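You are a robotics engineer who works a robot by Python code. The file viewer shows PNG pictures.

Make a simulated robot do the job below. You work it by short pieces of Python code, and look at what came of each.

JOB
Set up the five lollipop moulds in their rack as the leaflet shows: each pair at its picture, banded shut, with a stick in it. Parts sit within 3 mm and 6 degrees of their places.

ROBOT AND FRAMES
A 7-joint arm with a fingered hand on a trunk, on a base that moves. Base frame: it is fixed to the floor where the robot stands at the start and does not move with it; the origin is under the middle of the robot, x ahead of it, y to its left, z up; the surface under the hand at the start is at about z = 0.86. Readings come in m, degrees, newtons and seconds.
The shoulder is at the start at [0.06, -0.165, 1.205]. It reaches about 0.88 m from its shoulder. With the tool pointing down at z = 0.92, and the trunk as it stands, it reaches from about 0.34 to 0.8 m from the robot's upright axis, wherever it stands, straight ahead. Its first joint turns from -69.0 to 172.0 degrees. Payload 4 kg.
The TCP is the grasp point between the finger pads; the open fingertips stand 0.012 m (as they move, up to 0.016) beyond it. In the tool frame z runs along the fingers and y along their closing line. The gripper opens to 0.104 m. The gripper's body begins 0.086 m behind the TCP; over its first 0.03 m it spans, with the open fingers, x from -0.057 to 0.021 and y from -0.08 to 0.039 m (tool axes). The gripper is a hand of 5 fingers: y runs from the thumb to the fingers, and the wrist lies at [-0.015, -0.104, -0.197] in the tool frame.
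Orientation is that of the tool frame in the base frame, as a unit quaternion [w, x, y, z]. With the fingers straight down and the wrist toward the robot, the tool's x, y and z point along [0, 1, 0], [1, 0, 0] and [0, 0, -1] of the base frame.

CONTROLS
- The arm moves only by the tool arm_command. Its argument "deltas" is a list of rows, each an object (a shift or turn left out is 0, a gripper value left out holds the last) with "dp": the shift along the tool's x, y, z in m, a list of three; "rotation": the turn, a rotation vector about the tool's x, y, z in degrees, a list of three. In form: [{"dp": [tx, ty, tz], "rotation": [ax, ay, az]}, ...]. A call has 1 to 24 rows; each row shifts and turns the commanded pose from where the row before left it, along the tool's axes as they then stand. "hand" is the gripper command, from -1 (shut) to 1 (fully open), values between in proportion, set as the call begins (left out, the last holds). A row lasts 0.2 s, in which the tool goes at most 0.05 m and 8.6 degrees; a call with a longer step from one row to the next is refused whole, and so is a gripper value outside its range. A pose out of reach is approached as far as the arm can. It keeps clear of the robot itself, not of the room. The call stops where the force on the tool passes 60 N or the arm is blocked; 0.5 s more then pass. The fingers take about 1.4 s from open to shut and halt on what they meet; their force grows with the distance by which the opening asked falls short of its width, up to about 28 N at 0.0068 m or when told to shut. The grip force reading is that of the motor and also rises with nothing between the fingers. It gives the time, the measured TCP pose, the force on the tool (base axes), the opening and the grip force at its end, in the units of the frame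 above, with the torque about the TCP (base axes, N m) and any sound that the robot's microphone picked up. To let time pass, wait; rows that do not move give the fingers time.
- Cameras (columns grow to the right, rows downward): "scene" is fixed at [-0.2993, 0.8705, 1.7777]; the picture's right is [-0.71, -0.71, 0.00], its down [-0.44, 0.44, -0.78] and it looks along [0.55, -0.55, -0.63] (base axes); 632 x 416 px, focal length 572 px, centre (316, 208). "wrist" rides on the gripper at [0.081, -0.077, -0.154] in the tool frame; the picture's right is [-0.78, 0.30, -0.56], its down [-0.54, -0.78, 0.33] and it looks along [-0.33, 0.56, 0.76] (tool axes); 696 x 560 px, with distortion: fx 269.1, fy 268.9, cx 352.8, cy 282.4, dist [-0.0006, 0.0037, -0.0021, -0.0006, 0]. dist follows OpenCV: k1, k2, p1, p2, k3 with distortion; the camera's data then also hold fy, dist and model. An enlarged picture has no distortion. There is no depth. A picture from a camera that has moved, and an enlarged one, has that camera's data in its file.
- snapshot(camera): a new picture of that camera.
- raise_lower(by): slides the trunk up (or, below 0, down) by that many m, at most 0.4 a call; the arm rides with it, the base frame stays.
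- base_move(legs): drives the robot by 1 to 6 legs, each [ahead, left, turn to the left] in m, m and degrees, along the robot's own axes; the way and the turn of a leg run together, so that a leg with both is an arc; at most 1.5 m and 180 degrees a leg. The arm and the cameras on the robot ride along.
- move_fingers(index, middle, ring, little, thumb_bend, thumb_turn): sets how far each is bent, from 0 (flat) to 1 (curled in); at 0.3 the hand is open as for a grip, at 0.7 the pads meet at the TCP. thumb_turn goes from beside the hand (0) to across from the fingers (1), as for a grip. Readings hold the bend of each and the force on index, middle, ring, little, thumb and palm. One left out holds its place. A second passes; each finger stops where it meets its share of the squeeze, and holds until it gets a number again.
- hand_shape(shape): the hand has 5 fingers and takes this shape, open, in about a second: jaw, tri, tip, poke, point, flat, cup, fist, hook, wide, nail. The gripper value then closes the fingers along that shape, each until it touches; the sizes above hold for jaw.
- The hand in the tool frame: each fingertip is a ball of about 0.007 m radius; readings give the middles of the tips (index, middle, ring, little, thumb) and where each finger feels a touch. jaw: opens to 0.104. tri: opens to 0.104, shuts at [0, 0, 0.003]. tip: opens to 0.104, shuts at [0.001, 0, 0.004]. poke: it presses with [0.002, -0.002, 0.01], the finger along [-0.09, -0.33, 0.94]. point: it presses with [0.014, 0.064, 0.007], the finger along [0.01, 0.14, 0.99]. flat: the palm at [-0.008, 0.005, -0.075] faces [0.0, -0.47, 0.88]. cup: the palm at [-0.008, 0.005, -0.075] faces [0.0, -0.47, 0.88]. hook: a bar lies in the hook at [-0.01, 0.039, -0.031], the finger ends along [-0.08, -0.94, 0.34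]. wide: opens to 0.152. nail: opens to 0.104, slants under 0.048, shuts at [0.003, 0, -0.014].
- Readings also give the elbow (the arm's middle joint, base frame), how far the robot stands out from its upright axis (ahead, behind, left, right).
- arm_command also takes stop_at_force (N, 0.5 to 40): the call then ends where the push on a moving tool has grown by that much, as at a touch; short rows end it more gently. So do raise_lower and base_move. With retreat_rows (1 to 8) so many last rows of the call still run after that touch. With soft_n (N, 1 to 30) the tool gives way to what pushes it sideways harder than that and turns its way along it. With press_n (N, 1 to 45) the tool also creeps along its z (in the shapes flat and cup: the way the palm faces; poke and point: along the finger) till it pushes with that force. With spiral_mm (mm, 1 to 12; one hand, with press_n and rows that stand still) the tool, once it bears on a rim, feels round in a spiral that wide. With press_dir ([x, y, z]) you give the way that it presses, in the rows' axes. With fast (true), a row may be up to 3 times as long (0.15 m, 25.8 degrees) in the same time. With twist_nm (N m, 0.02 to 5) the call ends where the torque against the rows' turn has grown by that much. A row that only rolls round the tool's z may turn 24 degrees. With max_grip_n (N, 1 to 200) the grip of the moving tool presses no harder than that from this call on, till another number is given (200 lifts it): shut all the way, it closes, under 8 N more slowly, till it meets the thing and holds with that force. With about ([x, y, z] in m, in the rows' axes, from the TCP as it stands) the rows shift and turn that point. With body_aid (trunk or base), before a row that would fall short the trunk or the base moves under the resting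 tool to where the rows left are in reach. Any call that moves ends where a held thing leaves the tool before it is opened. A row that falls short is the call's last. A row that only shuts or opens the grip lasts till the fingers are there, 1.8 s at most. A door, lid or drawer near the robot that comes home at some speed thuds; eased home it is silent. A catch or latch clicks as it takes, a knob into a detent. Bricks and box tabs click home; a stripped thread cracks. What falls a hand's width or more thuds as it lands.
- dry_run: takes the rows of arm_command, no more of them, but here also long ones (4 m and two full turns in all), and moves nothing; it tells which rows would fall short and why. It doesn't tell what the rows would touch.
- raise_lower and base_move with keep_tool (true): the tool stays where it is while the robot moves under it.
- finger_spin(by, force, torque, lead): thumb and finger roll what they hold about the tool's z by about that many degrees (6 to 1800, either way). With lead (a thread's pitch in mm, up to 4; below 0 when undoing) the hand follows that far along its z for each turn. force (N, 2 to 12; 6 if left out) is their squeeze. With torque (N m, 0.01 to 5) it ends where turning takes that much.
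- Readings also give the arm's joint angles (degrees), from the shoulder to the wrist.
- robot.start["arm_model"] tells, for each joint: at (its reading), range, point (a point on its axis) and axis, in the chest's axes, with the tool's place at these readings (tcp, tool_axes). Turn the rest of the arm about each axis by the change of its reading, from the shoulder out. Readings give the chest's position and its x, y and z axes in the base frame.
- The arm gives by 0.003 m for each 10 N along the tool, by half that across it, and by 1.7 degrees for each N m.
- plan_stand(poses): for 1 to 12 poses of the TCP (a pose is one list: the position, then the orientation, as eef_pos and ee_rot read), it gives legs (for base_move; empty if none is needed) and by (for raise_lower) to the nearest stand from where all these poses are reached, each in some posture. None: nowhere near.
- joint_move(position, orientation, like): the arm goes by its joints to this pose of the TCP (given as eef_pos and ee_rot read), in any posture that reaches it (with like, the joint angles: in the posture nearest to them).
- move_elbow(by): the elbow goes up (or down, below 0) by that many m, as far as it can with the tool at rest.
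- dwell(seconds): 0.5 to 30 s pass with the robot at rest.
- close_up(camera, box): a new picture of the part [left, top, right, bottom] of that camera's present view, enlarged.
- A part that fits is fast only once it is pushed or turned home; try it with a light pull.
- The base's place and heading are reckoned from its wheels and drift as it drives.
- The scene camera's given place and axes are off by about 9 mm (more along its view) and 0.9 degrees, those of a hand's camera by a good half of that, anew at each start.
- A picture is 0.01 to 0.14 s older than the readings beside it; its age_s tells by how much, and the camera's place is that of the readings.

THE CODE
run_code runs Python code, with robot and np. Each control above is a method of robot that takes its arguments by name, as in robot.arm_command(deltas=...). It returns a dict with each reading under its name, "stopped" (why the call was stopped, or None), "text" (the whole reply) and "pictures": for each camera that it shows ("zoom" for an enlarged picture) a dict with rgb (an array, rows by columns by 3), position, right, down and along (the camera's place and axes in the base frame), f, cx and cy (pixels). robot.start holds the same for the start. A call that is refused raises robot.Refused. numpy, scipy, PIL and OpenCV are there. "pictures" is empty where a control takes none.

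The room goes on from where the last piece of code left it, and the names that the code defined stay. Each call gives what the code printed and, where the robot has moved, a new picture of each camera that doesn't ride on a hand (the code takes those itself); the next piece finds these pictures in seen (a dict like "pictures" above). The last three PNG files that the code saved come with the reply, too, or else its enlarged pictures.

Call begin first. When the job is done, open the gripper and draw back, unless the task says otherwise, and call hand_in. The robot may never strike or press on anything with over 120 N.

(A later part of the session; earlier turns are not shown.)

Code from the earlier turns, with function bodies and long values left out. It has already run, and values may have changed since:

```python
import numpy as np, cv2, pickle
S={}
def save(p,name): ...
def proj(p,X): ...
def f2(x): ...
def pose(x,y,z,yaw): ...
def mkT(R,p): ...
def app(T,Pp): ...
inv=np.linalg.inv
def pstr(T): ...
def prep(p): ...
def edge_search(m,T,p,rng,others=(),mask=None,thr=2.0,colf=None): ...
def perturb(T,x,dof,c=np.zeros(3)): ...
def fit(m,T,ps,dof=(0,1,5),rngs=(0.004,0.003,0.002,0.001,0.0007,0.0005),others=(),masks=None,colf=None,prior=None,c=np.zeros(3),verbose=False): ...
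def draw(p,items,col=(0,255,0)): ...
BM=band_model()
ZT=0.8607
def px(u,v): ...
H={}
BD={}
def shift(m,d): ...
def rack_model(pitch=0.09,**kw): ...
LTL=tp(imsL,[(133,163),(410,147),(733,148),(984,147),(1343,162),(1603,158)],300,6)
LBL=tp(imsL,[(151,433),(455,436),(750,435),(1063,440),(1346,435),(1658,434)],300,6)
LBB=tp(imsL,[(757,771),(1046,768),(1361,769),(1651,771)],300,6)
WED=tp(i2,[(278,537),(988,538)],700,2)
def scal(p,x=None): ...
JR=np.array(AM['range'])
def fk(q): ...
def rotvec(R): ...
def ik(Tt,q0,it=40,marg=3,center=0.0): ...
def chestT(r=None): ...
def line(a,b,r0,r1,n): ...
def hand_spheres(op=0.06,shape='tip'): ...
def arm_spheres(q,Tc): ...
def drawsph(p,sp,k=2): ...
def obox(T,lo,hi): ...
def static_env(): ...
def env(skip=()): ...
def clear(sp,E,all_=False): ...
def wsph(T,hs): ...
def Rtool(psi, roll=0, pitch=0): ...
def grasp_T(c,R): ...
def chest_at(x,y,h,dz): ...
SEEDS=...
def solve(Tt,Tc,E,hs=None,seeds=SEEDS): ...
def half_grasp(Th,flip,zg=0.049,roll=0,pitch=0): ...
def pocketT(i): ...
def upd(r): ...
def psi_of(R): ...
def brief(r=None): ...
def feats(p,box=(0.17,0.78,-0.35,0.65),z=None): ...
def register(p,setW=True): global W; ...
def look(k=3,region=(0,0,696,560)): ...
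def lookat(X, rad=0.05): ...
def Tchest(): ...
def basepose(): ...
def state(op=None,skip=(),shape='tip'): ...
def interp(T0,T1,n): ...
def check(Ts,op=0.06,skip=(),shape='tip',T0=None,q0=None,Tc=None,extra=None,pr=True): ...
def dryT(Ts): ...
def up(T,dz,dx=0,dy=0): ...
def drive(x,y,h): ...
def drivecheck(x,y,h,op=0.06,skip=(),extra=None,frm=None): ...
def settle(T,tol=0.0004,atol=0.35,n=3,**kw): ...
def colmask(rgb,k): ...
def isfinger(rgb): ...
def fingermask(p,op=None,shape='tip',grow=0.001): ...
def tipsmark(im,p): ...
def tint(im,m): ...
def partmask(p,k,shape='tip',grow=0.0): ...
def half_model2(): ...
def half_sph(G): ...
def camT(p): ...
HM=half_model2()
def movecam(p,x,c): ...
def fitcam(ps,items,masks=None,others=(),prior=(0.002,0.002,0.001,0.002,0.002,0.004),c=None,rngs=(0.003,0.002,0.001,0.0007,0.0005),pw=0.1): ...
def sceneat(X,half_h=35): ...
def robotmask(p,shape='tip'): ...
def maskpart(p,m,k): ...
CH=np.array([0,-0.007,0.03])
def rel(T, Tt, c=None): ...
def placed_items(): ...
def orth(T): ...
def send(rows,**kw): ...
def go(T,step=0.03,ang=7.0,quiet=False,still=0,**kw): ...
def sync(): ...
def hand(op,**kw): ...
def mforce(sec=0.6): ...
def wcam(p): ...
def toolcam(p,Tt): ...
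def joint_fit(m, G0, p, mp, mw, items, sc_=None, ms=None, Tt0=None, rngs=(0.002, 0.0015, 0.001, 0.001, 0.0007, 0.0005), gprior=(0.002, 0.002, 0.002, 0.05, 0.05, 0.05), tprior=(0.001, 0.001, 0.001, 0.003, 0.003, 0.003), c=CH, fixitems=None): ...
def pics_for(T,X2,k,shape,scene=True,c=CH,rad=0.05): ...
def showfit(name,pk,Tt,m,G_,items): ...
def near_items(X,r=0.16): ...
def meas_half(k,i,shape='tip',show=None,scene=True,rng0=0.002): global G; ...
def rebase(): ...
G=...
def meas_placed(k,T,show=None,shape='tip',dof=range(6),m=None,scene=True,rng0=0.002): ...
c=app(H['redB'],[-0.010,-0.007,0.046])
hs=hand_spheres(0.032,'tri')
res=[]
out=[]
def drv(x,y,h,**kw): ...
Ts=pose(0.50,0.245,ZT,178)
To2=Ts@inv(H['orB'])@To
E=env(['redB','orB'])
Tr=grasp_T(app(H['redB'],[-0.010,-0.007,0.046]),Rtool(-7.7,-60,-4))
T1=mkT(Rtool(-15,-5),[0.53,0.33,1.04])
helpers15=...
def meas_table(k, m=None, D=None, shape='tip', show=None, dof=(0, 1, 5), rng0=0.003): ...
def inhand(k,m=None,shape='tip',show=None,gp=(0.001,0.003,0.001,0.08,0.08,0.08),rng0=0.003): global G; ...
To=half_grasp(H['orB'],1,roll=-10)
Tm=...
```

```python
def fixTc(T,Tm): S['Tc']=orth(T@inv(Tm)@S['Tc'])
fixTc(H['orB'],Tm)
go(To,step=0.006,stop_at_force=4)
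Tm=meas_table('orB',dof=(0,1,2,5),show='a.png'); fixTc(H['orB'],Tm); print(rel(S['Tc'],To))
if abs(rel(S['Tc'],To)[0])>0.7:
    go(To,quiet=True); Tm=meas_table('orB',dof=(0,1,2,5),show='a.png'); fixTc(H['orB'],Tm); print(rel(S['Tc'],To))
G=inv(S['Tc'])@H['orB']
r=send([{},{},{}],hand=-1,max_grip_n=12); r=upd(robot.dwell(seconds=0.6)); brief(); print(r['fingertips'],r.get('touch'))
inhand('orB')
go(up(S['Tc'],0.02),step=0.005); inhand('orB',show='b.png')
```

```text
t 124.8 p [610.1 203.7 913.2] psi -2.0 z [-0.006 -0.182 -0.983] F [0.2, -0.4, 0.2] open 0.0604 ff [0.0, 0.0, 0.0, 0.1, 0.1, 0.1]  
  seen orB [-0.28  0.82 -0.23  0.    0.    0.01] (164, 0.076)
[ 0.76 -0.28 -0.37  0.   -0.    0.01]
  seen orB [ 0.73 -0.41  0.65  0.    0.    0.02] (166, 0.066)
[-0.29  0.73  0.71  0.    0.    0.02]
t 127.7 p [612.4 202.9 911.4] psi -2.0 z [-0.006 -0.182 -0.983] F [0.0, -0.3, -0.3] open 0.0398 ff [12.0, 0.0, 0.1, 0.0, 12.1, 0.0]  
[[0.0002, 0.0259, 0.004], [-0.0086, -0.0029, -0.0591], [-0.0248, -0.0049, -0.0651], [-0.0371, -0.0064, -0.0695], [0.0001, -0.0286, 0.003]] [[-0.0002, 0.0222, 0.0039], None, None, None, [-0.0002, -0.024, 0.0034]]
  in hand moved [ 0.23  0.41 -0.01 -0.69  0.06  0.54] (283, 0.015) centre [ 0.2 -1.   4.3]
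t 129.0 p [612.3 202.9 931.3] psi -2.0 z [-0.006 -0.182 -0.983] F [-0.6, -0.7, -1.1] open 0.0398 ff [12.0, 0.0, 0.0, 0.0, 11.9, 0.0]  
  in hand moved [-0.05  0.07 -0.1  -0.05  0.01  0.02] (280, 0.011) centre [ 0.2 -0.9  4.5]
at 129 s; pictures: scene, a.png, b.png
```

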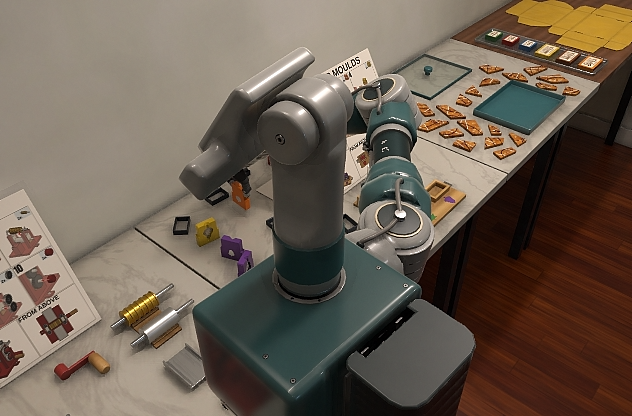

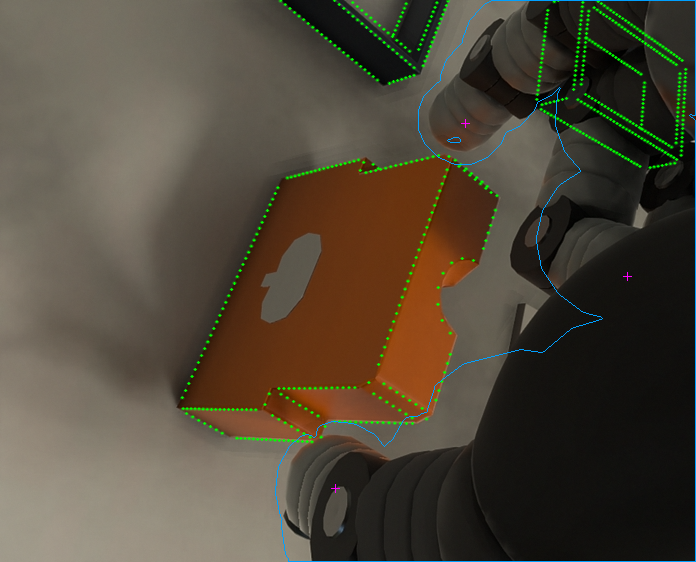

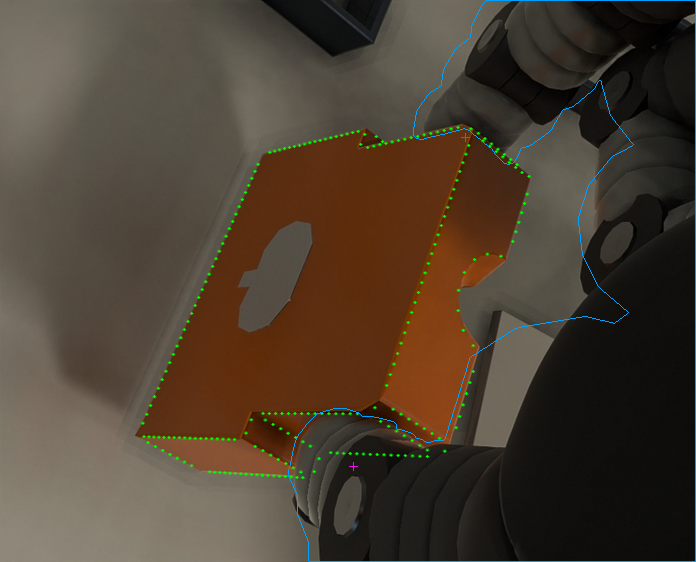

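```python
del H['orB']
Ts=pose(0.50,0.245,ZT,180); To2=Ts@inv(G); ex=half_sph(G)
check([up(To2,0.025)],op=0.046,extra=ex)
go(up(To2,0.025)); go(up(To2,0.004),step=0.007,quiet=True); go(up(To2,-0.004),step=0.002,stop_at_force=2.5); print(mforce())
H['orB']=Ts
hand(0.05); hand(0.062)
go(up(S['Tc'],0.04),step=0.01)
Tm=meas_table('orB',show='a.png',dof=(0,1,2,5))
go(up(S['Tc'],0.09))
p=register(look()); sync()
T,e=fit(HM,H['orB'],[p],others=[(HM,H[j]) for j in H if j!='orB']); print(pstr(T),e); H['orB']=T
```

```text
hand 16 table #62, arm 66 leaf, ikerr 0.3 q [ 101.   65. -125.  109. -136.   51. -116.]
  resync [ 0.66 -4.89 -0.52 -0.25 -0.13 -0.2 ]
t 130.5 p [496.  253.4 937.5] psi -0.3 z [ 0.001 -0.189 -0.982] F [-0.4, -1.0, -1.6] open 0.0398 ff [12.0, 0.1, 0.1, 0.1, 12.0, 0.0]  
t 133.1 p [502.7 253.2 912.3] psi -0.4 z [-0.003 -0.187 -0.982] F [0.2, -0.4, 0.0] open 0.0397 ff [12.1, 0.0, 0.0, 0.0, 11.9, 0.0] STOP stopped in row 4: the force on the tool changed by as much as was asked; the commanded pose now lies on the row's line, as far along as the tool got 
[0.36 0.16 0.03]
t 137.2 p [502.  252.8 951.9] psi -0.3 z [-0.002 -0.186 -0.983] F [1.4, -0.3, 0.7] open 0.06 ff [0.0, 0.0, 0.1, 0.1, 0.0, 0.1]  
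  seen orB [-2.14 -0.72 -0.24  0.    0.    0.13] (176, 0.113)
t 138.3 p [ 502.9  250.9 1042.3] psi -0.3 z [-0.002 -0.186 -0.983] F [0.3, -0.3, 0.6] open 0.0601 ff [0.0, 0.0, 0.0, 0.1, 0.0, 0.0]  
reg 700 / 968 scale 0.9973 dyaw 0.09 shift at centre [ 1.  -0.5]
[503.1 244.8 860.7] yaw -179.95 tilt(zx,zy) 0.00 0.00 (178, 0.098)
at 138 s; pictures: scene, a.png
```

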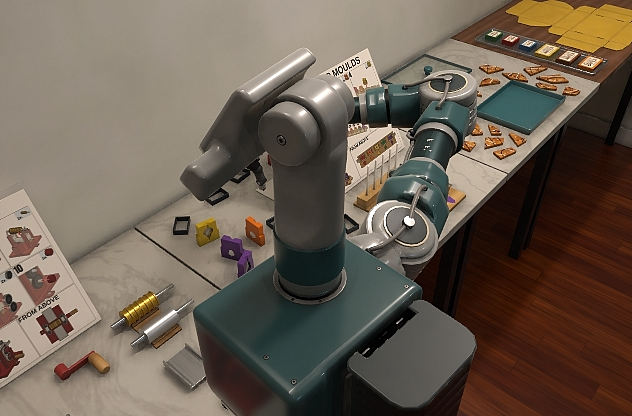

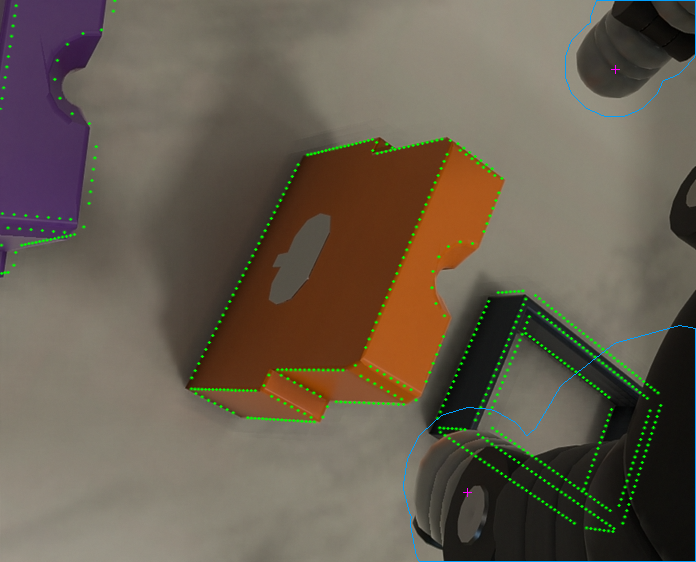

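```python
upd(robot.hand_shape(shape='tri')); hand(0.032)
Tr=grasp_T(app(H['redB'],[-0.010,-0.007,0.046]),Rtool(-7.7,-60,-4))
TB=mkT(Rtool(-7.7,-45,-4),[0.63,0.24,1.04])
check([TB],op=0.032,shape='tri'); 
if dryT([TB]): go(TB)
state(shape='tri')
q=S['q']; bx,by,bh=basepose()
for h in np.linspace(0,50,11):
    Tc=chest_at(bx,by,h,S['r']['chest position'][2]-1.205); q,e=ik(inv(Tc)@S['T'],q,it=12); 
    if h%10==0: print(h,q.round(),round(e,4),clear(arm_spheres(q,Tc)[2:],env(),True)[:2])
check([up(Tr,0.07,-0.015,0.13),up(Tr,0.03,0,0.02),Tr],op=0.032,shape='tri',skip=['redB'],q0=q,Tc=Tc)
```

```text
hand 80 wall #5, arm 149 wall, ikerr 0.0 q [ 103.   37. -123.   84. -136.   76. -128.]
  dry: every row is in reach
t 142.5 p [ 630.1  242.1 1038.9] psi -5.0 z [-0.029 -0.714 -0.7  ] F [0.5, 0.0, -0.2] open 0.0334 ff [0.0, 0.0, 0.0, 0.0, 0.0, 0.0]  
q [ 103.7   37.  -123.    84.8 -136.4   77.  -127.9] hand [('wall', 80, 5), ('leaf', 112, 41), ('yelB', 125, 20)] arm [('wall', 150, 16), ('leaf', 183, 16)]
0.0 [ 103.   37. -123.   84. -137.   77. -128.] 0.0001 [('wall', 149, 16), ('leaf', 183, 16)]
10.0 [ 107.   52. -127.   91. -139.   79. -127.] 0.0 [('wall', 149, 16), ('leaf', 183, 16)]
20.0 [ 112.   68. -131.   97. -143.   82. -128.] 0.0001 [('wall', 149, 16), ('leaf', 183, 16)]
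30.0 [ 119.   86. -133.  102. -149.   85. -134.] 0.0001 [('wall', 149, 16), ('leaf', 183, 16)]
40.0 [ 123.  105. -127.  105. -157.   88. -145.] 0.0001 [('wall', 149, 16), ('leaf', 183, 16)]
50.0 [ 117.  121. -115.  106. -161.   87. -152.] 0.0 [('wall', 149, 16), ('leaf', 183, 16)]
  hand 22 wall #5, arm 86 wall, ikerr 0.2 q [  99.  107. -125.   78. -163.   66. -139.]
  hand 14 wall #5, arm 37 leaf, ikerr 0.2 q [  99.  100. -146.   52. -155.   41. -129.]
  hand 14 wall #5, arm 30 leaf, ikerr 0.1 q [  64.   86. -146.   42. -140.   29. -107.]
at 142 s; pictures: scene
```

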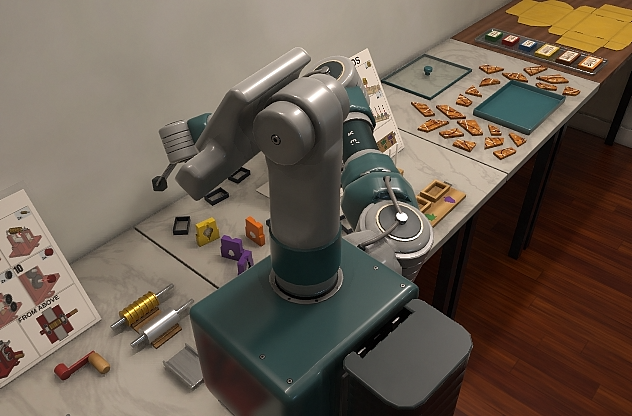

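```python
r=upd(robot.base_move(legs=[[0,0,48]],keep_tool=True)); sync(); brief(); print(basepose()); state(shape='tri')
p=register(look()); sync()
TC=up(Tr,0.08,-0.015,0.15)
check([TC,up(Tr,0.03,0,0.02),Tr],op=0.032,shape='tri',skip=['redB']); dryT([TC,up(Tr,0.03,0,0.02),Tr])
im=draw(p,[(HM,H[k]) for k in H]+[(BM,BD[k]) for k in BD])
for s_ in wsph(mkT(np.eye(3),[0,0,0]),np.array([[*LTL,0],[*LBL,0],[*LBB,0],[*WED,0]])):
    u,v=proj(p,s_[:3])[0]; cv2.circle(im,(int(u),int(v)),6,(255,0,255),2)
save(cv2.resize(im,None,fx=0.6,fy=0.6,interpolation=cv2.INTER_AREA),'a.png')
```

```text
t 149.8 p [ 635.6  250.7 1039.1] psi -4.3 z [-0.018 -0.711 -0.703] F [0.4, -0.7, -0.3] open 0.0334 ff [0.1, 0.1, 0.1, 0.0, 0.0, 0.0]  
(np.float64(-0.04277327356172854), np.float64(0.5561644382965881), 48.42508482723409)
q [ 118.9  117.9 -116.3  106.9 -160.7   88.9 -151.7] hand [('wall', 75, 5), ('leaf', 121, 41), ('yelB', 123, 20)] arm [('wall', 146, 16), ('redA', 184, 5)]
reg 154 / 228 scale 0.9993 dyaw -1.31 shift at centre [ -7.9 -13.9]
  hand 21 wall #5, arm 85 wall, ikerr 0.2 q [ 101.  104. -124.   82. -163.   72. -141.]
  hand 14 wall #5, arm 35 leaf, ikerr 0.1 q [ 100.   98. -143.   55. -157.   44. -131.]
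  hand 14 wall #5, arm 26 leaf, ikerr 0.1 q [  75.   87. -146.   46. -146.   34. -113.]
  dry: every row is in reach
at 150 s; pictures: scene, a.png
```

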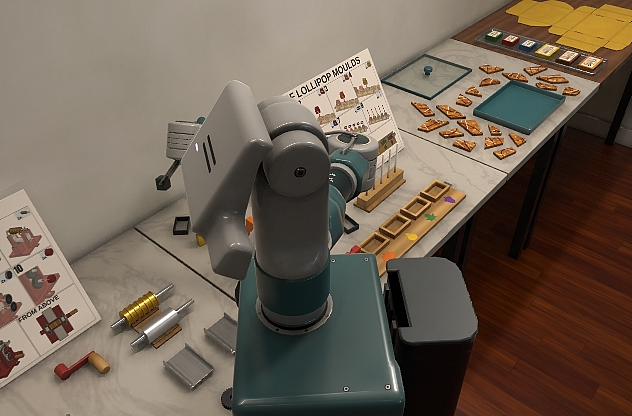

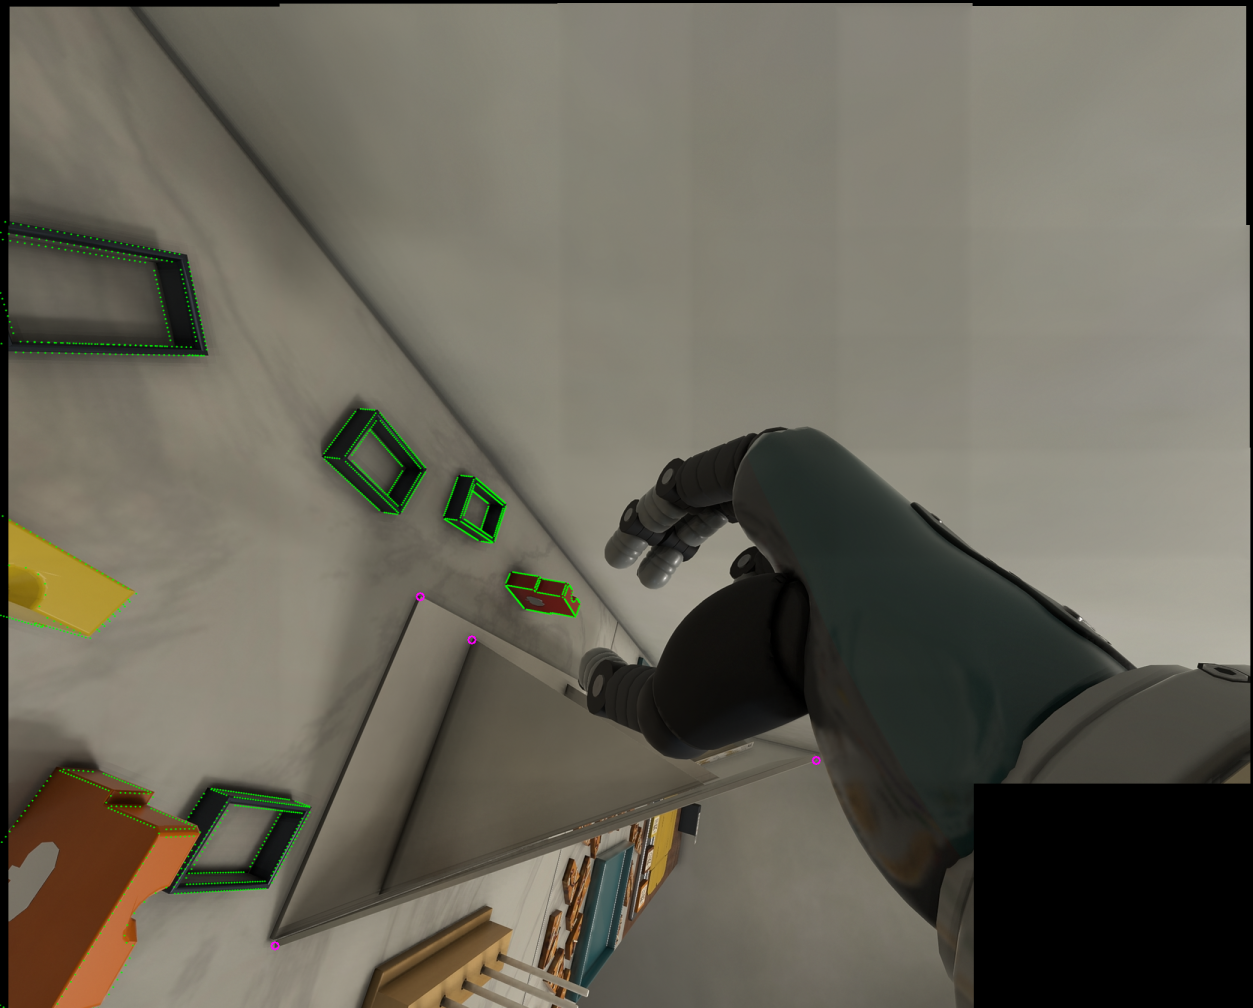

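```python
def creep(T1,op,shape,skip,n,amin=0.016,extra=None,**kw):
    for T in interp(S['Tc'],T1,n):
        r=go(T,step=0.012,quiet=True,**kw); E=env(skip); hs=hand_spheres(op,shape)
        if extra is not None: hs=np.vstack([hs,extra])
        ca=clear(arm_spheres(S['q'],Tchest())[2:],E); ch=clear(wsph(S['T'],hs),E)
        print((S['p']*1000).round(),S['q'].round(),'arm',round(ca[0]*1000),ca[1],'hand',round(ch[0]*1000),ch[1],r['ft_force'])
        if r['stopped'] or ca[0]<amin: return False
    return True
ok=creep(TC,0.032,'tri',['redB'],3)
if ok: ok=creep(up(Tr,0.035,-0.002,0.05),0.032,'tri',['redB'],5,stop_at_force=5)
Tm=meas_table('redB',shape='tri',show='a.png',dof=(0,1,2,5))
```

```text
[ 651.  211. 1021.] [ 109.  114. -118.  100. -162.   82. -146.] arm 130 wall hand 61 wall [0.5, -0.5, -0.6]
[ 673.  186. 1006.] [  99.  108. -117.   92. -161.   76. -141.] arm 109 wall hand 41 wall [0.3, 0.3, -0.3]
[695. 159. 989.] [  95.  102. -123.   82. -162.   70. -136.] arm 88 wall hand 21 wall [0.1, -0.2, -0.5]
[697. 138. 979.] [  93.  102. -124.   78. -161.   66. -134.] arm 86 wall hand 20 wall [0.0, -0.1, 0.0]
[701. 117. 969.] [  91.  100. -126.   74. -161.   61. -131.] arm 84 wall hand 17 wall [-0.7, -0.7, -0.4]
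[703.  98. 962.] [  89.   99. -128.   70. -160.   57. -129.] arm 75 leaf hand 17 wall [-0.1, -0.1, 0.1]
[704.  79. 953.] [  86.   97. -131.   65. -158.   52. -126.] arm 60 leaf hand 16 wall [0.9, 0.4, 0.3]
[709.  59. 944.] [  84.   94. -135.   60. -156.   48. -122.] arm 52 leaf hand 13 wall [0.0, -0.7, -0.3]
  seen redB [-0.21 -1.46 -2.35  0.    0.   -0.68] (165, 0.043)
at 162 s; pictures: scene, a.png
```

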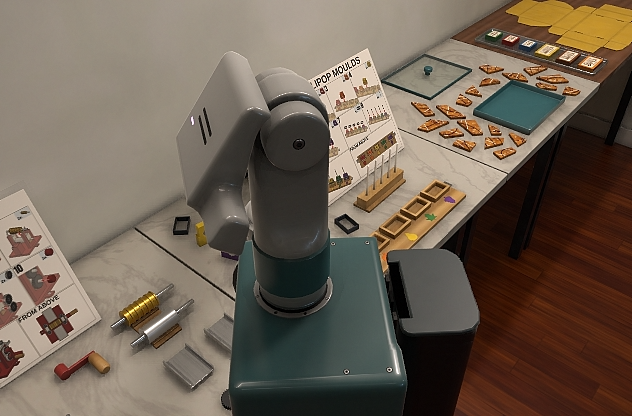

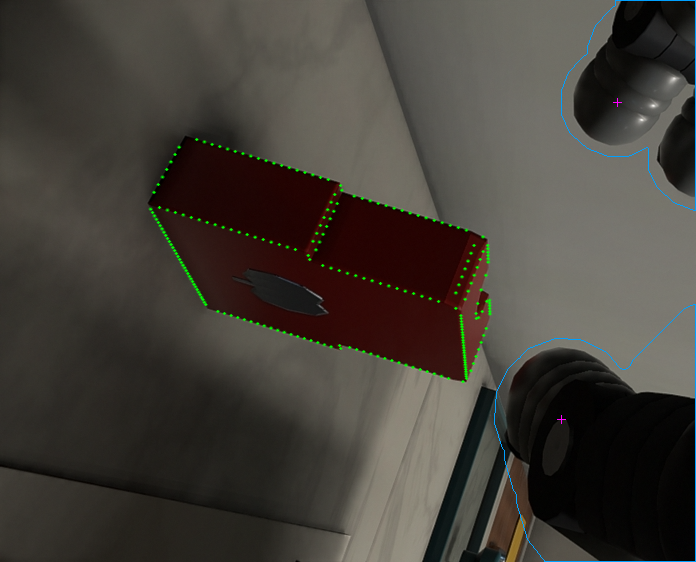

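```python
S['Tc']=up(S['Tc'],*(H['redB'][:3,3]-Tm[:3,3])[[2,0,1]])
Tr=grasp_T(app(H['redB'],[-0.0135,-0.007,0.045]),Rtool(-7.7,-60,-4))
ok=creep(up(Tr,0.012,0,0.02),0.032,'tri',['redB'],3,stop_at_force=4)
Tm=meas_table('redB',shape='tri',dof=(0,1,2,5)); S['Tc']=up(S['Tc'],*(H['redB'][:3,3]-Tm[:3,3])[[2,0,1]])
if ok: ok=creep(Tr,0.032,'tri',['redB'],3,stop_at_force=4)
Tm=meas_table('redB',shape='tri',show='a.png',dof=(0,1,2,5))
print((app(inv(Tm)@S['Tc'],S['r']['fingertips'])*1000).round(1))
```

```text
[708.  51. 937.] [  82.   92. -138.   57. -154.   44. -119.] arm 49 leaf hand 14 wall [-0.2, 0.0, 0.0]
[708.  41. 927.] [  79.   90. -141.   53. -152.   41. -114.] arm 47 leaf hand 15 wall [-0.4, -0.6, 0.5]
[711.  31. 918.] [  74.   87. -144.   50. -149.   38. -110.] arm 44 leaf hand 13 wall [-0.4, 0.2, -0.6]
  seen redB [-1.61  0.11  0.12  0.    0.   -0.79] (144, 0.043)
[707.  25. 913.] [  71.   85. -145.   47. -147.   35. -108.] arm 40 leaf hand 16 wall [-0.2, -0.9, -0.1]
[709.  19. 910.] [  63.   84. -139.   45. -146.   34. -107.] arm 37 leaf hand 15 wall [-0.5, 0.0, 0.4]
[711.  12. 906.] [  60.   82. -140.   42. -143.   31. -105.] arm 33 leaf hand 14 wall [0.1, -0.9, -0.4]
  seen redB [-0.46 -0.24  0.6   0.    0.   -0.74] (116, 0.049)
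[[-17.5  16.4  37.1]
 [ -7.4  16.1  52.7]
 [-50.5 -15.6  94.9]
 [-50.5 -17.8 107.7]
 [-12.1 -31.8  43.6]]
at 168 s; pictures: scene, a.png
```

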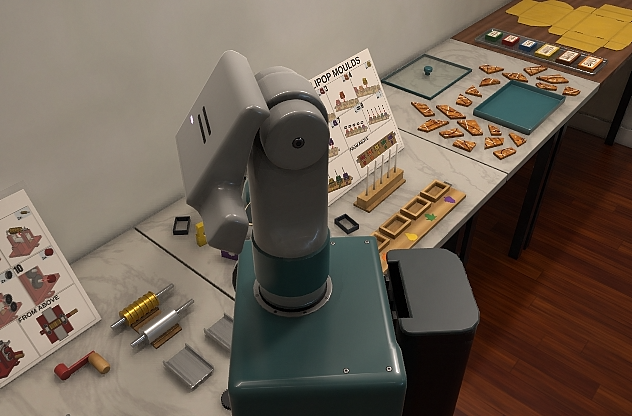

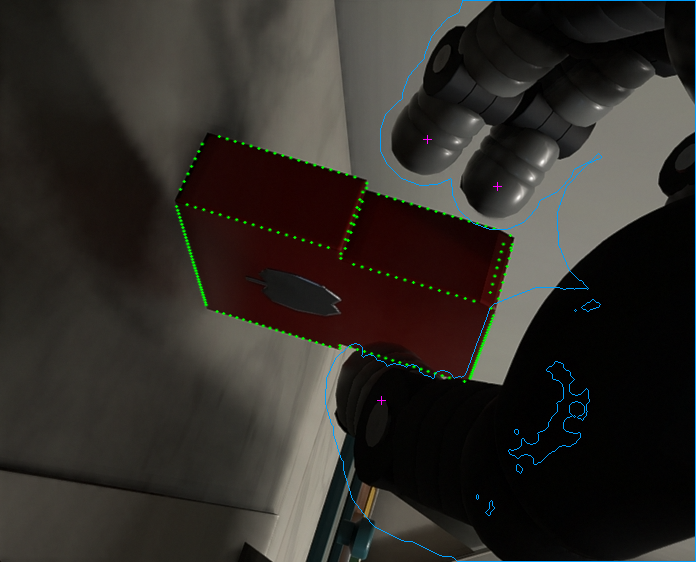

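```python
fixTc(H['redB'],Tm); G=inv(S['Tc'])@H['redB']
r=send([{},{},{}],hand=-1,max_grip_n=12); r=upd(robot.dwell(seconds=0.6)); brief(); print(r['fingertips'],r.get('touch'))
inhand('red',shape='tri',gp=(0.001,0.003,0.001,0.06,0.06,0.06),show='a.png')
go(up(S['Tc'],0.02,0,0.012),step=0.004); inhand('red',shape='tri',show='b.png'); print(pstr(S['Tc']@G)); state(shape='tri',skip=['redB'])
```

```text
t 170.1 p [710.6  12.3 906.4] psi -4.1 z [-0.044 -0.867 -0.497] F [0.6, -0.7, 1.2] open 0.0093 ff [5.0, 6.0, 0.1, 0.0, 10.7, 0.0]  
[[0.0088, 0.0098, 0.004], [-0.008, 0.0087, 0.0039], [-0.0244, -0.0062, -0.064], [-0.0358, -0.007, -0.0688], [0.0016, -0.0139, 0.0035]] [[0.0088, 0.0052, 0.0041], [-0.0086, 0.0052, 0.0034], None, None, [-0.0003, -0.0095, 0.0032]]
  in hand moved [-0.06 -2.27 -0.11  1.72 -0.04 -0.94] (243, 0.012) centre [-8.7 -2.3 12.9]
t 171.7 p [709.3  25.2 926.4] psi -4.0 z [-0.043 -0.865 -0.5  ] F [0.6, 1.2, -1.1] open 0.0092 ff [5.0, 5.8, 0.0, 0.0, 10.5, 0.0]  
  in hand moved [-0.12 -0.1  -0.57 -0.2   1.8   0.07] (243, 0.011) centre [-8.1 -2.4 13.1]
[714.3 7.6 880.2] yaw -94.53 tilt(zx,zy) -1.66 -1.64
q [  63.4   88.2 -130.1   49.2 -149.7   37.4 -112.5] hand [('wall', 20, 5), ('leaf', 37, 60), ('b2', 44, 61)] arm [('leaf', 38, 13), ('wedge6', 73, 16)]
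at 172 s; pictures: scene, a.png, b.png
```

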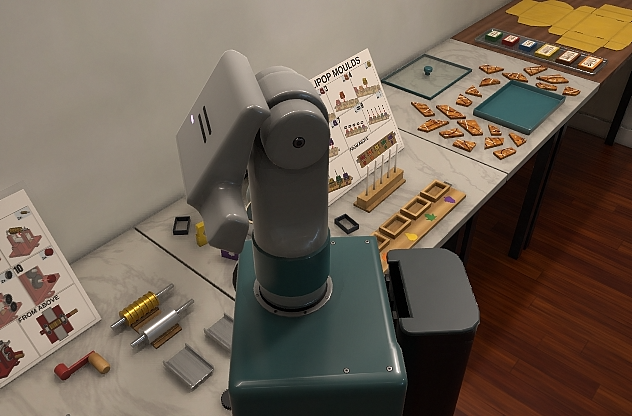

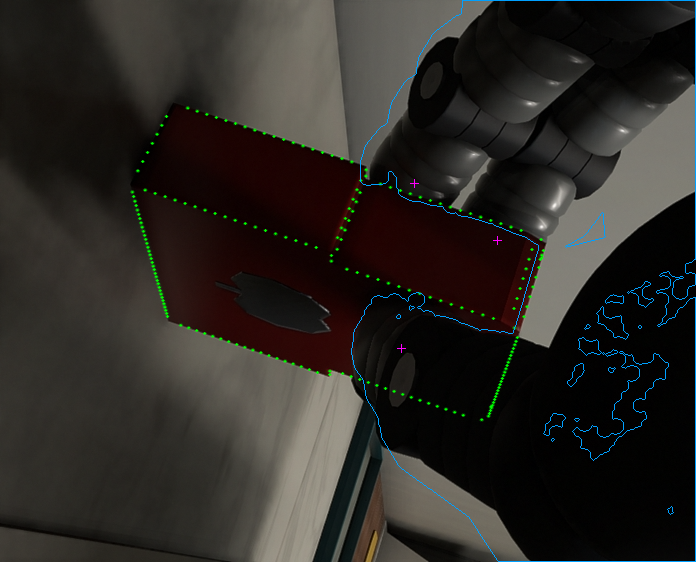

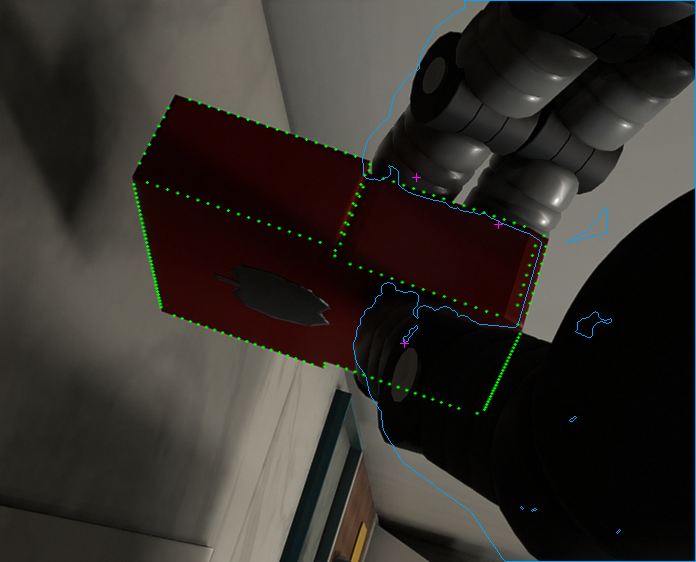

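```python
del H['redB']; ex=half_sph(G)
ok=creep(up(Tr,0.045,-0.004,0.06),0.012,'tri',[],3,extra=ex,stop_at_force=5)
if ok: ok=creep(up(Tr,0.09,-0.02,0.16),0.012,'tri',[],4,extra=ex)
inhand('red',shape='tri')
E=env(); res=[]; h1=hand_spheres(0.036,'tri'); h2=hand_spheres(0.06)
for x in np.arange(0.30,0.71,0.02):
    for y in np.arange(0.1,0.5,0.02):
        for a in (-120,-105,-90,-75,-60,-45,-30,-15,0):
            Ts=pose(x,y,ZT,a); c0_=clear(np.c_[app(Ts,[(-0.02,-0.007,0.03),(0,-0.007,0.03),(0.02,-0.007,0.03)]),[0.01]*3],env(['table']) if False else E)
            if c0_[0]<0.019: continue
            c1=clear(wsph(Ts@inv(G),h1),E); c2=clear(wsph(half_grasp(Ts,0),h2),E)
            res.append((round(min(c1[0],c2[0])*1000),round(x,2),round(y,2),a,c1[1],round(c2[0]*1000),c2[1]))
for a in (-120,-105,-90,-75,-60,-45,-30,-15,0):
    print(sorted([r for r in res if r[3]==a and r[2]<0.37],reverse=True)[:3])
```

```text
resync [ 3.25 -0.04 -3.99  0.64  0.17  0.46]
[708.  43. 934.] [  67.   91. -126.   55. -152.   43. -117.] arm 47 leaf hand 19 wall [0.1, 0.5, -1.6]
[707.  52. 943.] [  69.   94. -124.   59. -155.   46. -119.] arm 47 leaf hand 20 wall [0.2, -0.5, -0.6]
[704.  68. 953.] [  70.   95. -120.   63. -156.   50. -122.] arm 55 leaf hand 22 wall [0.6, 0.3, -1.0]
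[700.  94. 963.] [  72.   98. -116.   70. -158.   56. -126.] arm 71 leaf hand 25 wall [-0.2, -0.1, -0.5]
[697. 120. 973.] [  74.  101. -112.   76. -159.   62. -130.] arm 87 wall hand 26 wall [0.3, -0.2, -0.8]
[692. 144. 986.] [  74.  101. -109.   81. -159.   67. -132.] arm 90 wall hand 30 wall [0.3, 0.5, -0.9]
[689. 170. 997.] [  74.  102. -106.   85. -159.   72. -133.] arm 93 wall hand 31 wall [-0.4, 0.1, -1.8]
  in hand moved [-0.13 -0.34  0.1   1.07 -0.1  -0.12] (247, 0.017) centre [-8.1 -2.8 12.9]
[(21, np.float64(0.6), np.float64(0.18), -120, 'yelB', 31, 'wall'), (14, np.float64(0.58), np.float64(0.18), -120, 'yelB', 36, 'leaf'), (13, np.float64(0.6), np.float64(0.2), -120, 'yelB', 30, 'wall')]
[(16, np.float64(0.3), np.float64(0.36), -105, 'yelA', 22, 'orA'), (13, np.float64(0.62), np.float64(0.2), -105, 'yelB', 20, 'wall'), (13, np.float64(0.6), np.float64(0.18), -105, 'yelB', 40, 'leaf')]
[(18, np.float64(0.3), np.float64(0.36), -90, 'orA', 26, 'orA'), (17, np.float64(0.64), np.float64(0.2), -90, 'yelB', 18, 'wall'), (15, np.float64(0.62), np.float64(0.2), -90, 'yelB', 38, 'wall')]
[(10, np.float64(0.64), np.float64(0.22), -75, 'yelB', 40, 'wall'), (10, np.float64(0.62), np.float64(0.22), -75, 'yelB', 33, 'yelB'), (10, np.float64(0.62), np.float64(0.2), -75, 'puB', 40, 'table')]
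[(7, np.float64(0.58), np.float64(0.18), -60, 'orB', 7, 'leaf'), (6, np.float64(0.62), np.float64(0.16), -60, 'puA', 19, 'leaf'), (5, np.float64(0.64), np.float64(0.24), -60, 'puA', 28, 'yelB')]
[(15, np.float64(0.64), np.float64(0.18), -45, 'orB', 40, 'leaf'), (13, np.float64(0.64), np.float64(0.2), -45, 'yelB', 36, 'b2'), (10, np.float64(0.62), np.float64(0.2), -45, 'orB', 40, 'table')]
[(7, np.float64(0.4), np.float64(0.12), -30, 'rack', 35, 'b5'), (4, np.float64(0.64), np.float64(0.22), -30, 'grB', 27, 'b2'), (4, np.float64(0.38), np.float64(0.12), -30, 'redA', 31, 'b5')]
[(11, np.float64(0.62), np.float64(0.18), -15, 'orB', 14, 'leaf'), (9, np.float64(0.6), np.float64(0.18), -15, 'orB', 9, 'leaf'), (7, np.float64(0.4), np.float64(0.14), -15, 'rack', 32, 'leaf')]
[(4, np.float64(0.7), np.float64(0.3), 0, 'yelB', 4, 'wall'), (4, np.float64(0.6), np.float64(0.2), 0, 'orB', 20, 'leaf'), (3, np.float64(0.7), np.float64(0.28), 0, 'leaf', 6, 'wall')]
at 180 s; pictures: scene, 553_zoom.png
```

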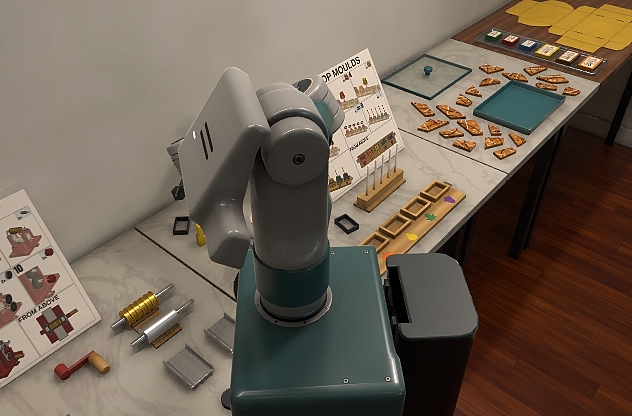

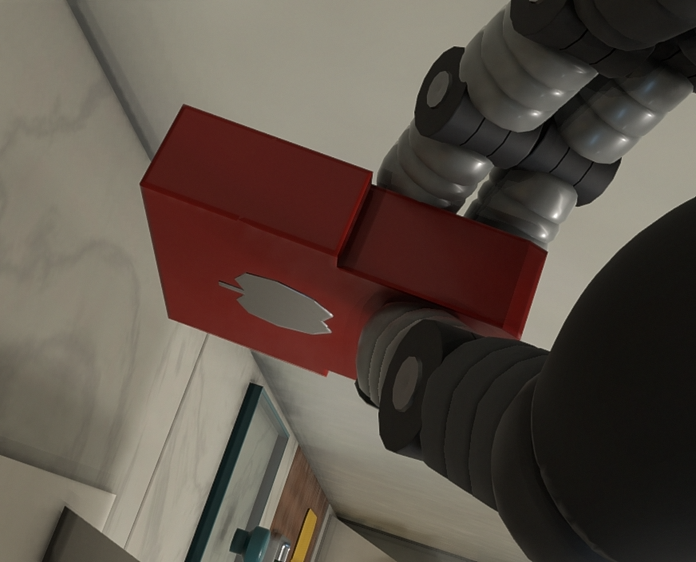

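```python
res=[]
for x in np.arange(0.62,0.681,0.005):
    for y in np.arange(0.16,0.21,0.005):
        for a in range(-55,-34,5):
            Ts=pose(x,y,ZT,a); c0_=clear(np.c_[app(Ts,[(xx,-0.007,0.01) for xx in (-0.022,0,0.022)]),[0.009]*3],env(['table']))
            c1=clear(wsph(Ts@inv(G),h1),E); c2=clear(wsph(half_grasp(Ts,0),h2),E)
            res.append((round(min(c1[0],c2[0],c0_[0]+0.006)*1000,1),round(x,3),round(y,3),a,c1[1],round(c0_[0]*1000),c0_[1],round(c2[0]*1000),c2[1]))
res.sort(reverse=True)
for r in res[:5]: print(r)
Ts=pose(res[0][1],res[0][2],ZT,res[0][3]); Tq=Ts@inv(G)
check([up(Tq,0.09,0,0.02),up(Tq,0.03),up(Tq,0.003)],op=0.012,shape='tri'); dryT([up(Tq,0.09,0,0.02),up(Tq,0.03),Tq])
```

```text
(np.float64(17.7), np.float64(0.63), np.float64(0.17), -50, 'orB', 15, 'leafbase', 28, 'leaf')
(np.float64(17.5), np.float64(0.63), np.float64(0.18), -50, 'orB', 25, 'leafbase', 36, 'leaf')
(np.float64(17.5), np.float64(0.63), np.float64(0.175), -50, 'orB', 20, 'leafbase', 32, 'leaf')
(np.float64(17.4), np.float64(0.635), np.float64(0.18), -45, 'orB', 25, 'leafbase', 37, 'leaf')
(np.float64(17.3), np.float64(0.64), np.float64(0.2), -40, 'orB', 19, 'b2', 34, 'b2')
  hand 40 wall #5, arm 101 yelB, ikerr 141.4 q [ 114.  141. -120.  110. -163.   34. -171.]
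  hand 22 orB #61, arm 63 leaf, ikerr 57.9 q [  94.  131. -118.   99. -163.   22. -171.]
  hand 17 orB #61, arm 54 leaf, ikerr 67.2 q [  97.  130. -122.   96. -163.   20. -171.]
  dry: would fall short: row 3, 4, 5, 6, 7, 10, 12 (row 3: joint 5 at its end (1 is at the shoulder); short by 0.006 m and 6.0 degrees; another posture of the arm reaches the last pose; with body_aid the robot looks for a place from which the rows are in reach)
at 180 s; pictures: scene
```

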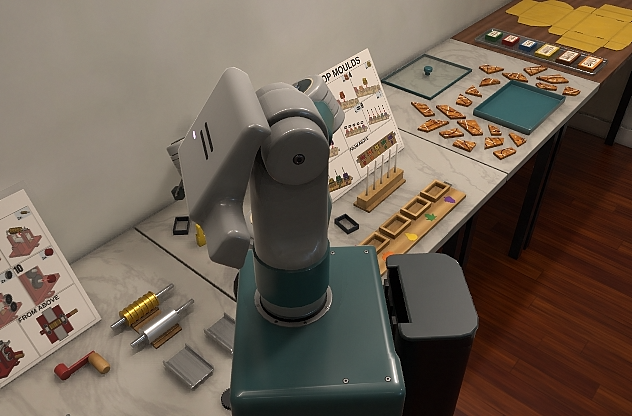

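```python
def simbase(st,T=None,q=None,E=None):
    T=S['T'] if T is None else T; q=S['q'] if q is None else q; E=env() if E is None else E
    bx,by,bh=basepose(); dz=S['r']['chest position'][2]-1.205; cm=9; em=0
    path=[(bx,by,bh+(st[2]-bh)*s,dz) for s in np.linspace(0,1,8)]+[(bx+(st[0]-bx)*s,by+(st[1]-by)*s,st[2],dz) for s in np.linspace(0,1,10)]+[(*st[:3],dz+(st[3]-dz)*s) for s in np.linspace(0,1,4)]
    for b in path:
        Tc=chest_at(*b); q,e=ik(inv(Tc)@T,q,it=12,center=0.15); em=max(em,e); cm=min(cm,clear(arm_spheres(q,Tc)[2:],E)[0])
    return q,Tc,em,cm
def margin(q): return np.minimum(q-JR[:,0],JR[:,1]-q).min()
Ts=pose(0.635,0.18,ZT,-47); Tq=Ts@inv(G); T0=up(S['T'],0.04,-0.04,0.04)
Te=half_grasp(Ts,0)
for st in [(x,y,h,dz) for x in (-0.04,-0.12) for y in (0.25,0.4,0.55) for h in (0,20) for dz in (0.05,0.15)]:
    q,Tc,em,cm=simbase(st,T0)
    o=check([up(Tq,0.09,0,0.02),up(Tq,0.003),up(Tq,0.08),up(Te,0.08),Te],op=0.012,shape='tri',T0=T0,q0=q,Tc=Tc,pr=False)
    print(st,round(em,3),round(cm,3),[(round(a[1]*1000),round(a[2]*1000),round(margin(a[3]))) for a in o],o[1][3].round())
```

```text
(-0.04, 0.25, 0, 0.05) 0.0 0.128 [(110, 0, 6), (32, 0, 1), (45, 0, 3), (55, 0, 32), (50, 0, 33)] [  96.    6. -146.   89. -163.   65. -111.]
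(-0.04, 0.25, 0, 0.15) 0.0 0.128 [(110, 0, 1), (40, 22, 1), (52, 19, 1), (55, 0, 37), (50, 0, 33)] [  82.    1. -146.   72. -163.   62. -112.]
(-0.04, 0.25, 20, 0.05) 0.0 0.128 [(110, 0, 3), (39, 20, 1), (51, 17, 1), (56, 0, 27), (50, 0, 32)] [  98.   32. -146.  101. -163.   74. -113.]
(-0.04, 0.25, 20, 0.15) 0.0 0.128 [(118, 14, 1), (40, 35, 1), (53, 33, 1), (56, 15, 34), (50, 0, 32)] [  84.   24. -146.   84. -163.   71. -108.]
(-0.04, 0.4, 0, 0.05) 0.0 0.128 [(119, 22, 1), (56, 50, 1), (68, 47, 1), (56, 203, 28), (50, 0, 26)] [ 100.   24. -146.   92. -163.   56. -121.]
(-0.04, 0.4, 0, 0.15) 0.0 0.128 [(131, 47, 1), (59, 69, 1), (71, 67, 1), (56, 47, 26), (50, 0, 24)] [  86.   16. -146.   75. -163.   54. -118.]
(-0.04, 0.4, 20, 0.05) 0.0 0.128 [(120, 41, 1), (71, 72, 1), (84, 68, 1), (56, 163, 21), (50, 0, 18)] [ 104.   54. -146.  102. -163.   60. -130.]
(-0.04, 0.4, 20, 0.15) 0.0 0.128 [(136, 69, 1), (62, 89, 1), (76, 88, 1), (56, 69, 20), (50, 0, 19)] [  87.   40. -146.   85. -163.   61. -116.]
(-0.04, 0.55, 0, 0.05) 0.0 0.128 [(93, 161, 1), (36, 106, 1), (43, 102, 1), (56, 65, 20), (50, 0, 19)] [  29.   60.  -42.   89. -163.   33. -171.]
(-0.04, 0.55, 0, 0.15) 0.0 0.128 [(77, 130, 1), (31, 161, 1), (37, 158, 1), (55, 167, 15), (50, 0, 15)] [  19.   49.  -31.   74. -163.   22. -171.]
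(-0.04, 0.55, 20, 0.05) 0.0 0.128 [(105, 47, 1), (62, 72, 1), (66, 66, 1), (56, 36, 9), (50, 0, 6)] [ 121.   97. -146.  100. -163.   25. -171.]
(-0.04, 0.55, 20, 0.15) 0.0 0.128 [(79, 73, 1), (34, 161, 1), (37, 146, 1), (55, 235, 10), (50, 0, 9)] [   9.   76.  -38.   80. -163.   19. -171.]
(-0.12, 0.25, 0, 0.05) 0.028 0.126 [(90, 142, 1), (45, 283, 1), (49, 265, 1), (96, 221, 1), (55, 181, 1)] [  71.  -22. -146.    3.  -69.   34. -171.]
(-0.12, 0.25, 0, 0.15) 0.054 0.126 [(110, 38, 4), (35, 9, 1), (47, 7, 1), (55, 0, 23), (46, 67, 10)] [  76.   -2. -146.   49. -163.   46. -116.]
(-0.12, 0.25, 20, 0.05) 0.0 0.128 [(110, 0, 3), (35, 10, 1), (47, 8, 1), (56, 0, 33), (50, 0, 31)] [  96.   30. -146.   84. -163.   60. -116.]
(-0.12, 0.25, 20, 0.15) 0.0 0.128 [(113, 6, 1), (37, 23, 1), (50, 22, 1), (56, 5, 34), (50, 0, 33)] [  81.   22. -146.   66. -163.   56. -111.]
(-0.12, 0.4, 0, 0.05) 0.0 0.128 [(115, 68, 1), (50, 206, 1), (63, 214, 1), (56, 78, 29), (50, 0, 27)] [  97.   21. -146.   79. -163.   46. -123.]
(-0.12, 0.4, 0, 0.15) 0.002 0.128 [(125, 151, 1), (107, 52, 1), (125, 51, 1), (56, 38, 28), (50, 0, 21)] [  87.    5. -146.   59. -163.   38.  -97.]
(-0.12, 0.4, 20, 0.05) 0.0 0.128 [(122, 29, 1), (180, 65, 1), (111, 63, 1), (56, 32, 22), (50, 0, 21)] [ 115.   41. -146.   92. -163.   46. -113.]
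(-0.12, 0.4, 20, 0.15) 0.0 0.128 [(131, 62, 1), (139, 75, 1), (158, 74, 1), (56, 61, 23), (50, 0, 23)] [  95.   30. -146.   75. -163.   46.  -99.]
(-0.12, 0.55, 0, 0.05) 0.0 0.128 [(100, 24, 1), (39, 166, 1), (45, 160, 1), (55, 20, 42), (50, 0, 34)] [  57.   52.  -74.   68. -163.   23. -171.]
(-0.12, 0.55, 0, 0.15) 0.0 0.128 [(78, 156, 1), (31, 197, 1), (33, 191, 1), (56, 166, 22), (50, 21, 10)] [  53.   39.  -74.   45. -163.    9. -171.]
(-0.12, 0.55, 20, 0.05) 0.0 0.128 [(91, 81, 1), (40, 107, 1), (46, 100, 1), (56, 36, 33), (50, 0, 32)] [  21.   77.  -43.   78. -163.   22. -171.]
(-0.12, 0.55, 20, 0.15) 0.0 0.128 [(78, 232, 1), (32, 124, 1), (37, 120, 1), (55, 166, 14), (50, 0, 16)] [   7.   54.  -12.   63. -163.   17. -171.]
at 180 s; pictures: none, as the robot has not moved
```

```python
res=[]
for x in np.arange(0.58,0.651,0.005):
    for y in np.arange(0.16,0.21,0.005):
        for a in range(-125,-94,5):
            Ts=pose(x,y,ZT,a); c0_=clear(np.c_[app(Ts,[(xx,-0.007,0.01) for xx in (-0.022,0,0.022)]),[0.009]*3],env(['table']))
            c1=clear(wsph(Ts@inv(G),h1),E); c2=clear(wsph(grasp_T(app(Ts,[0,-0.007,0.048]),Rtool(a+90,-12)),hand_spheres(0.04,'tri')),E)
            res.append((round(min(c1[0],c2[0],c0_[0]+0.006)*1000,1),round(x,3),round(y,3),a,c1[1],round(c0_[0]*1000),c0_[1],round(c2[0]*1000),c2[1]))
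res.sort(reverse=True)
for r in res[:5]: print(r)
Ts=pose(res[0][1],res[0][2],ZT,res[0][3]); Tq=Ts@inv(G)
check([up(Tq,0.08),up(Tq,0.03),up(Tq,0.003)],op=0.012,shape='tri'); dryT([up(Tq,0.08),up(Tq,0.03),Tq])
for st in [(-0.04,0.55,20,0.05),(-0.04,0.55,0,0.05),(-0.04,0.45,10,0.05)]:
    q,Tc,em,cm=simbase(st,T0); print(st,em,cm); check([up(Tq,0.08),up(Tq,0.003)],op=0.012,shape='tri',T0=T0,q0=q,Tc=Tc)
```

```text
(np.float64(23.4), np.float64(0.615), np.float64(0.2), -125, 'table', 48, 'b2', 37, 'table')
(np.float64(23.4), np.float64(0.615), np.float64(0.195), -120, 'table', 49, 'leafbase', 37, 'table')
(np.float64(23.4), np.float64(0.615), np.float64(0.19), -115, 'table', 42, 'leafbase', 37, 'table')
(np.float64(23.4), np.float64(0.615), np.float64(0.19), -120, 'table', 44, 'leafbase', 37, 'table')
(np.float64(23.4), np.float64(0.615), np.float64(0.185), -115, 'table', 37, 'leafbase', 37, 'table')
  hand 37 wall #9, arm 77 wall, ikerr 0.0 q [  76.   90. -106.   79. -140.  101. -125.]
  hand 45 yelB #27, arm 64 yelB, ikerr 0.3 q [  71.   85. -110.   74. -136.   95. -118.]
  hand 26 table #61, arm 40 yelB, ikerr 0.0 q [  68.   82. -112.   70. -134.   92. -116.]
  dry: every row is in reach
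(-0.04, 0.55, 20, 0.05) 0.00020967760812645346 0.12774162241579712
  hand 65 wall #9, arm 77 wall, ikerr 0.0 q [  87.   49. -116.   66. -136.  102. -127.]
  hand 26 table #61, arm 40 yelB, ikerr 0.3 q [  78.   44. -116.   56. -135.   95. -123.]
(-0.04, 0.55, 0, 0.05) 0.00014944893205631082 0.1277993974356998
  hand 65 wall #9, arm 77 wall, ikerr 0.1 q [  86.   16. -123.   44. -129.   95. -133.]
  hand 26 table #61, arm 40 yelB, ikerr 0.3 q [  76.    9. -123.   27. -129.   87. -133.]
(-0.04, 0.45, 10, 0.05) 0.0002765885685767624 0.12779933167162372
  hand 65 wall #9, arm 77 wall, ikerr 0.0 q [  88.   20. -123.   52. -124.  104. -125.]
  hand 26 table #61, arm 40 yelB, ikerr 0.3 q [  78.   15. -124.   39. -125.   97. -124.]
at 180 s; pictures: scene
```

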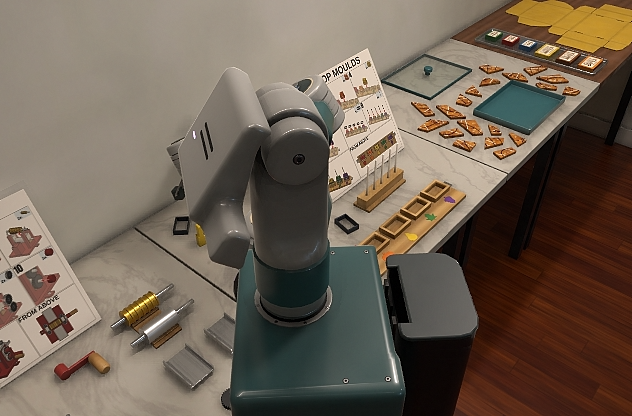

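```python
Ts=pose(0.615,0.195,ZT,-120); Tq=Ts@inv(G)
go(up(S['Tc'],0.0,-0.04,0.02),step=0.015,quiet=True)
go(up(Tq,0.07),step=0.015,ang=5); state(shape='tri'); inhand('red',shape='tri'); Tq=Ts@inv(G)
go(up(Tq,0.012),step=0.008,stop_at_force=4); state(shape='tri'); inhand('red',shape='tri',show='a.png'); Tq=Ts@inv(G)
go(up(Tq,0.005),step=0.004,quiet=True,stop_at_force=4)
go(up(Tq,-0.005),step=0.002,stop_at_force=2.5); print(mforce(), pstr(S['T']@G)); inhand('red',shape='tri',show='b.png'); print(pstr(S['T']@G))
```

```text
t 183.3 p [618.4 208.1 976.2] psi -28.5 z [-0.426 -0.775 -0.467] F [0.3, 0.6, -1.2] open 0.0085 ff [4.7, 6.0, 0.1, 0.0, 10.7, 0.0]  
q [  74.1   93.1 -106.2   83.5 -143.3   97.1 -124.2] hand [('yelB', 62, 61), ('wall', 72, 9), ('b1', 85, 61)] arm [('wall', 94, 16), ('yelB', 98, 16)]
  in hand moved [-0.13 -0.05  0.44 -0.65 -0.56  0.19] (250, 0.015) centre [-8.5 -2.8 12.6]
t 186.1 p [618.1 207.5 915.8] psi -28.9 z [-0.427 -0.768 -0.477] F [-0.6, -0.4, -0.8] open 0.0086 ff [5.0, 5.9, 0.0, 0.1, 10.9, 0.0]  
q [  67.6   86.9 -110.3   77.2 -139.    90.4 -115.6] hand [('table', 33, 61), ('b1', 33, 61), ('yelB', 35, 28)] arm [('yelB', 41, 16), ('puB', 81, 16)]
  in hand moved [-0.25 -0.39 -0.01  0.65 -0.11 -0.22] (251, 0.015) centre [-8.3 -3.2 12.3]
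t 188.4 p [620.  207.1 904.6] psi -28.9 z [-0.428 -0.765 -0.481] F [-0.3, 0.6, 1.3] open 0.0086 ff [5.1, 6.5, 0.0, 0.1, 11.5, 0.0] STOP stopped in row 5: the force on the tool changed by as much as was asked; the commanded pose now lies on the row's line, as far along as the tool got 
[0.22 0.19 0.44] [615.9 191.9 859.1] yaw -120.13 tilt(zx,zy) 0.16 0.21
  in hand moved [ 0.08  0.04  0.44 -1.26  0.85  1.2 ] (249, 0.019) centre [-8.8 -3.1 12.2]
[615.4 193.1 859.4] yaw -118.94 tilt(zx,zy) 0.84 -1.15
at 189 s; pictures: scene, a.png, b.png
```

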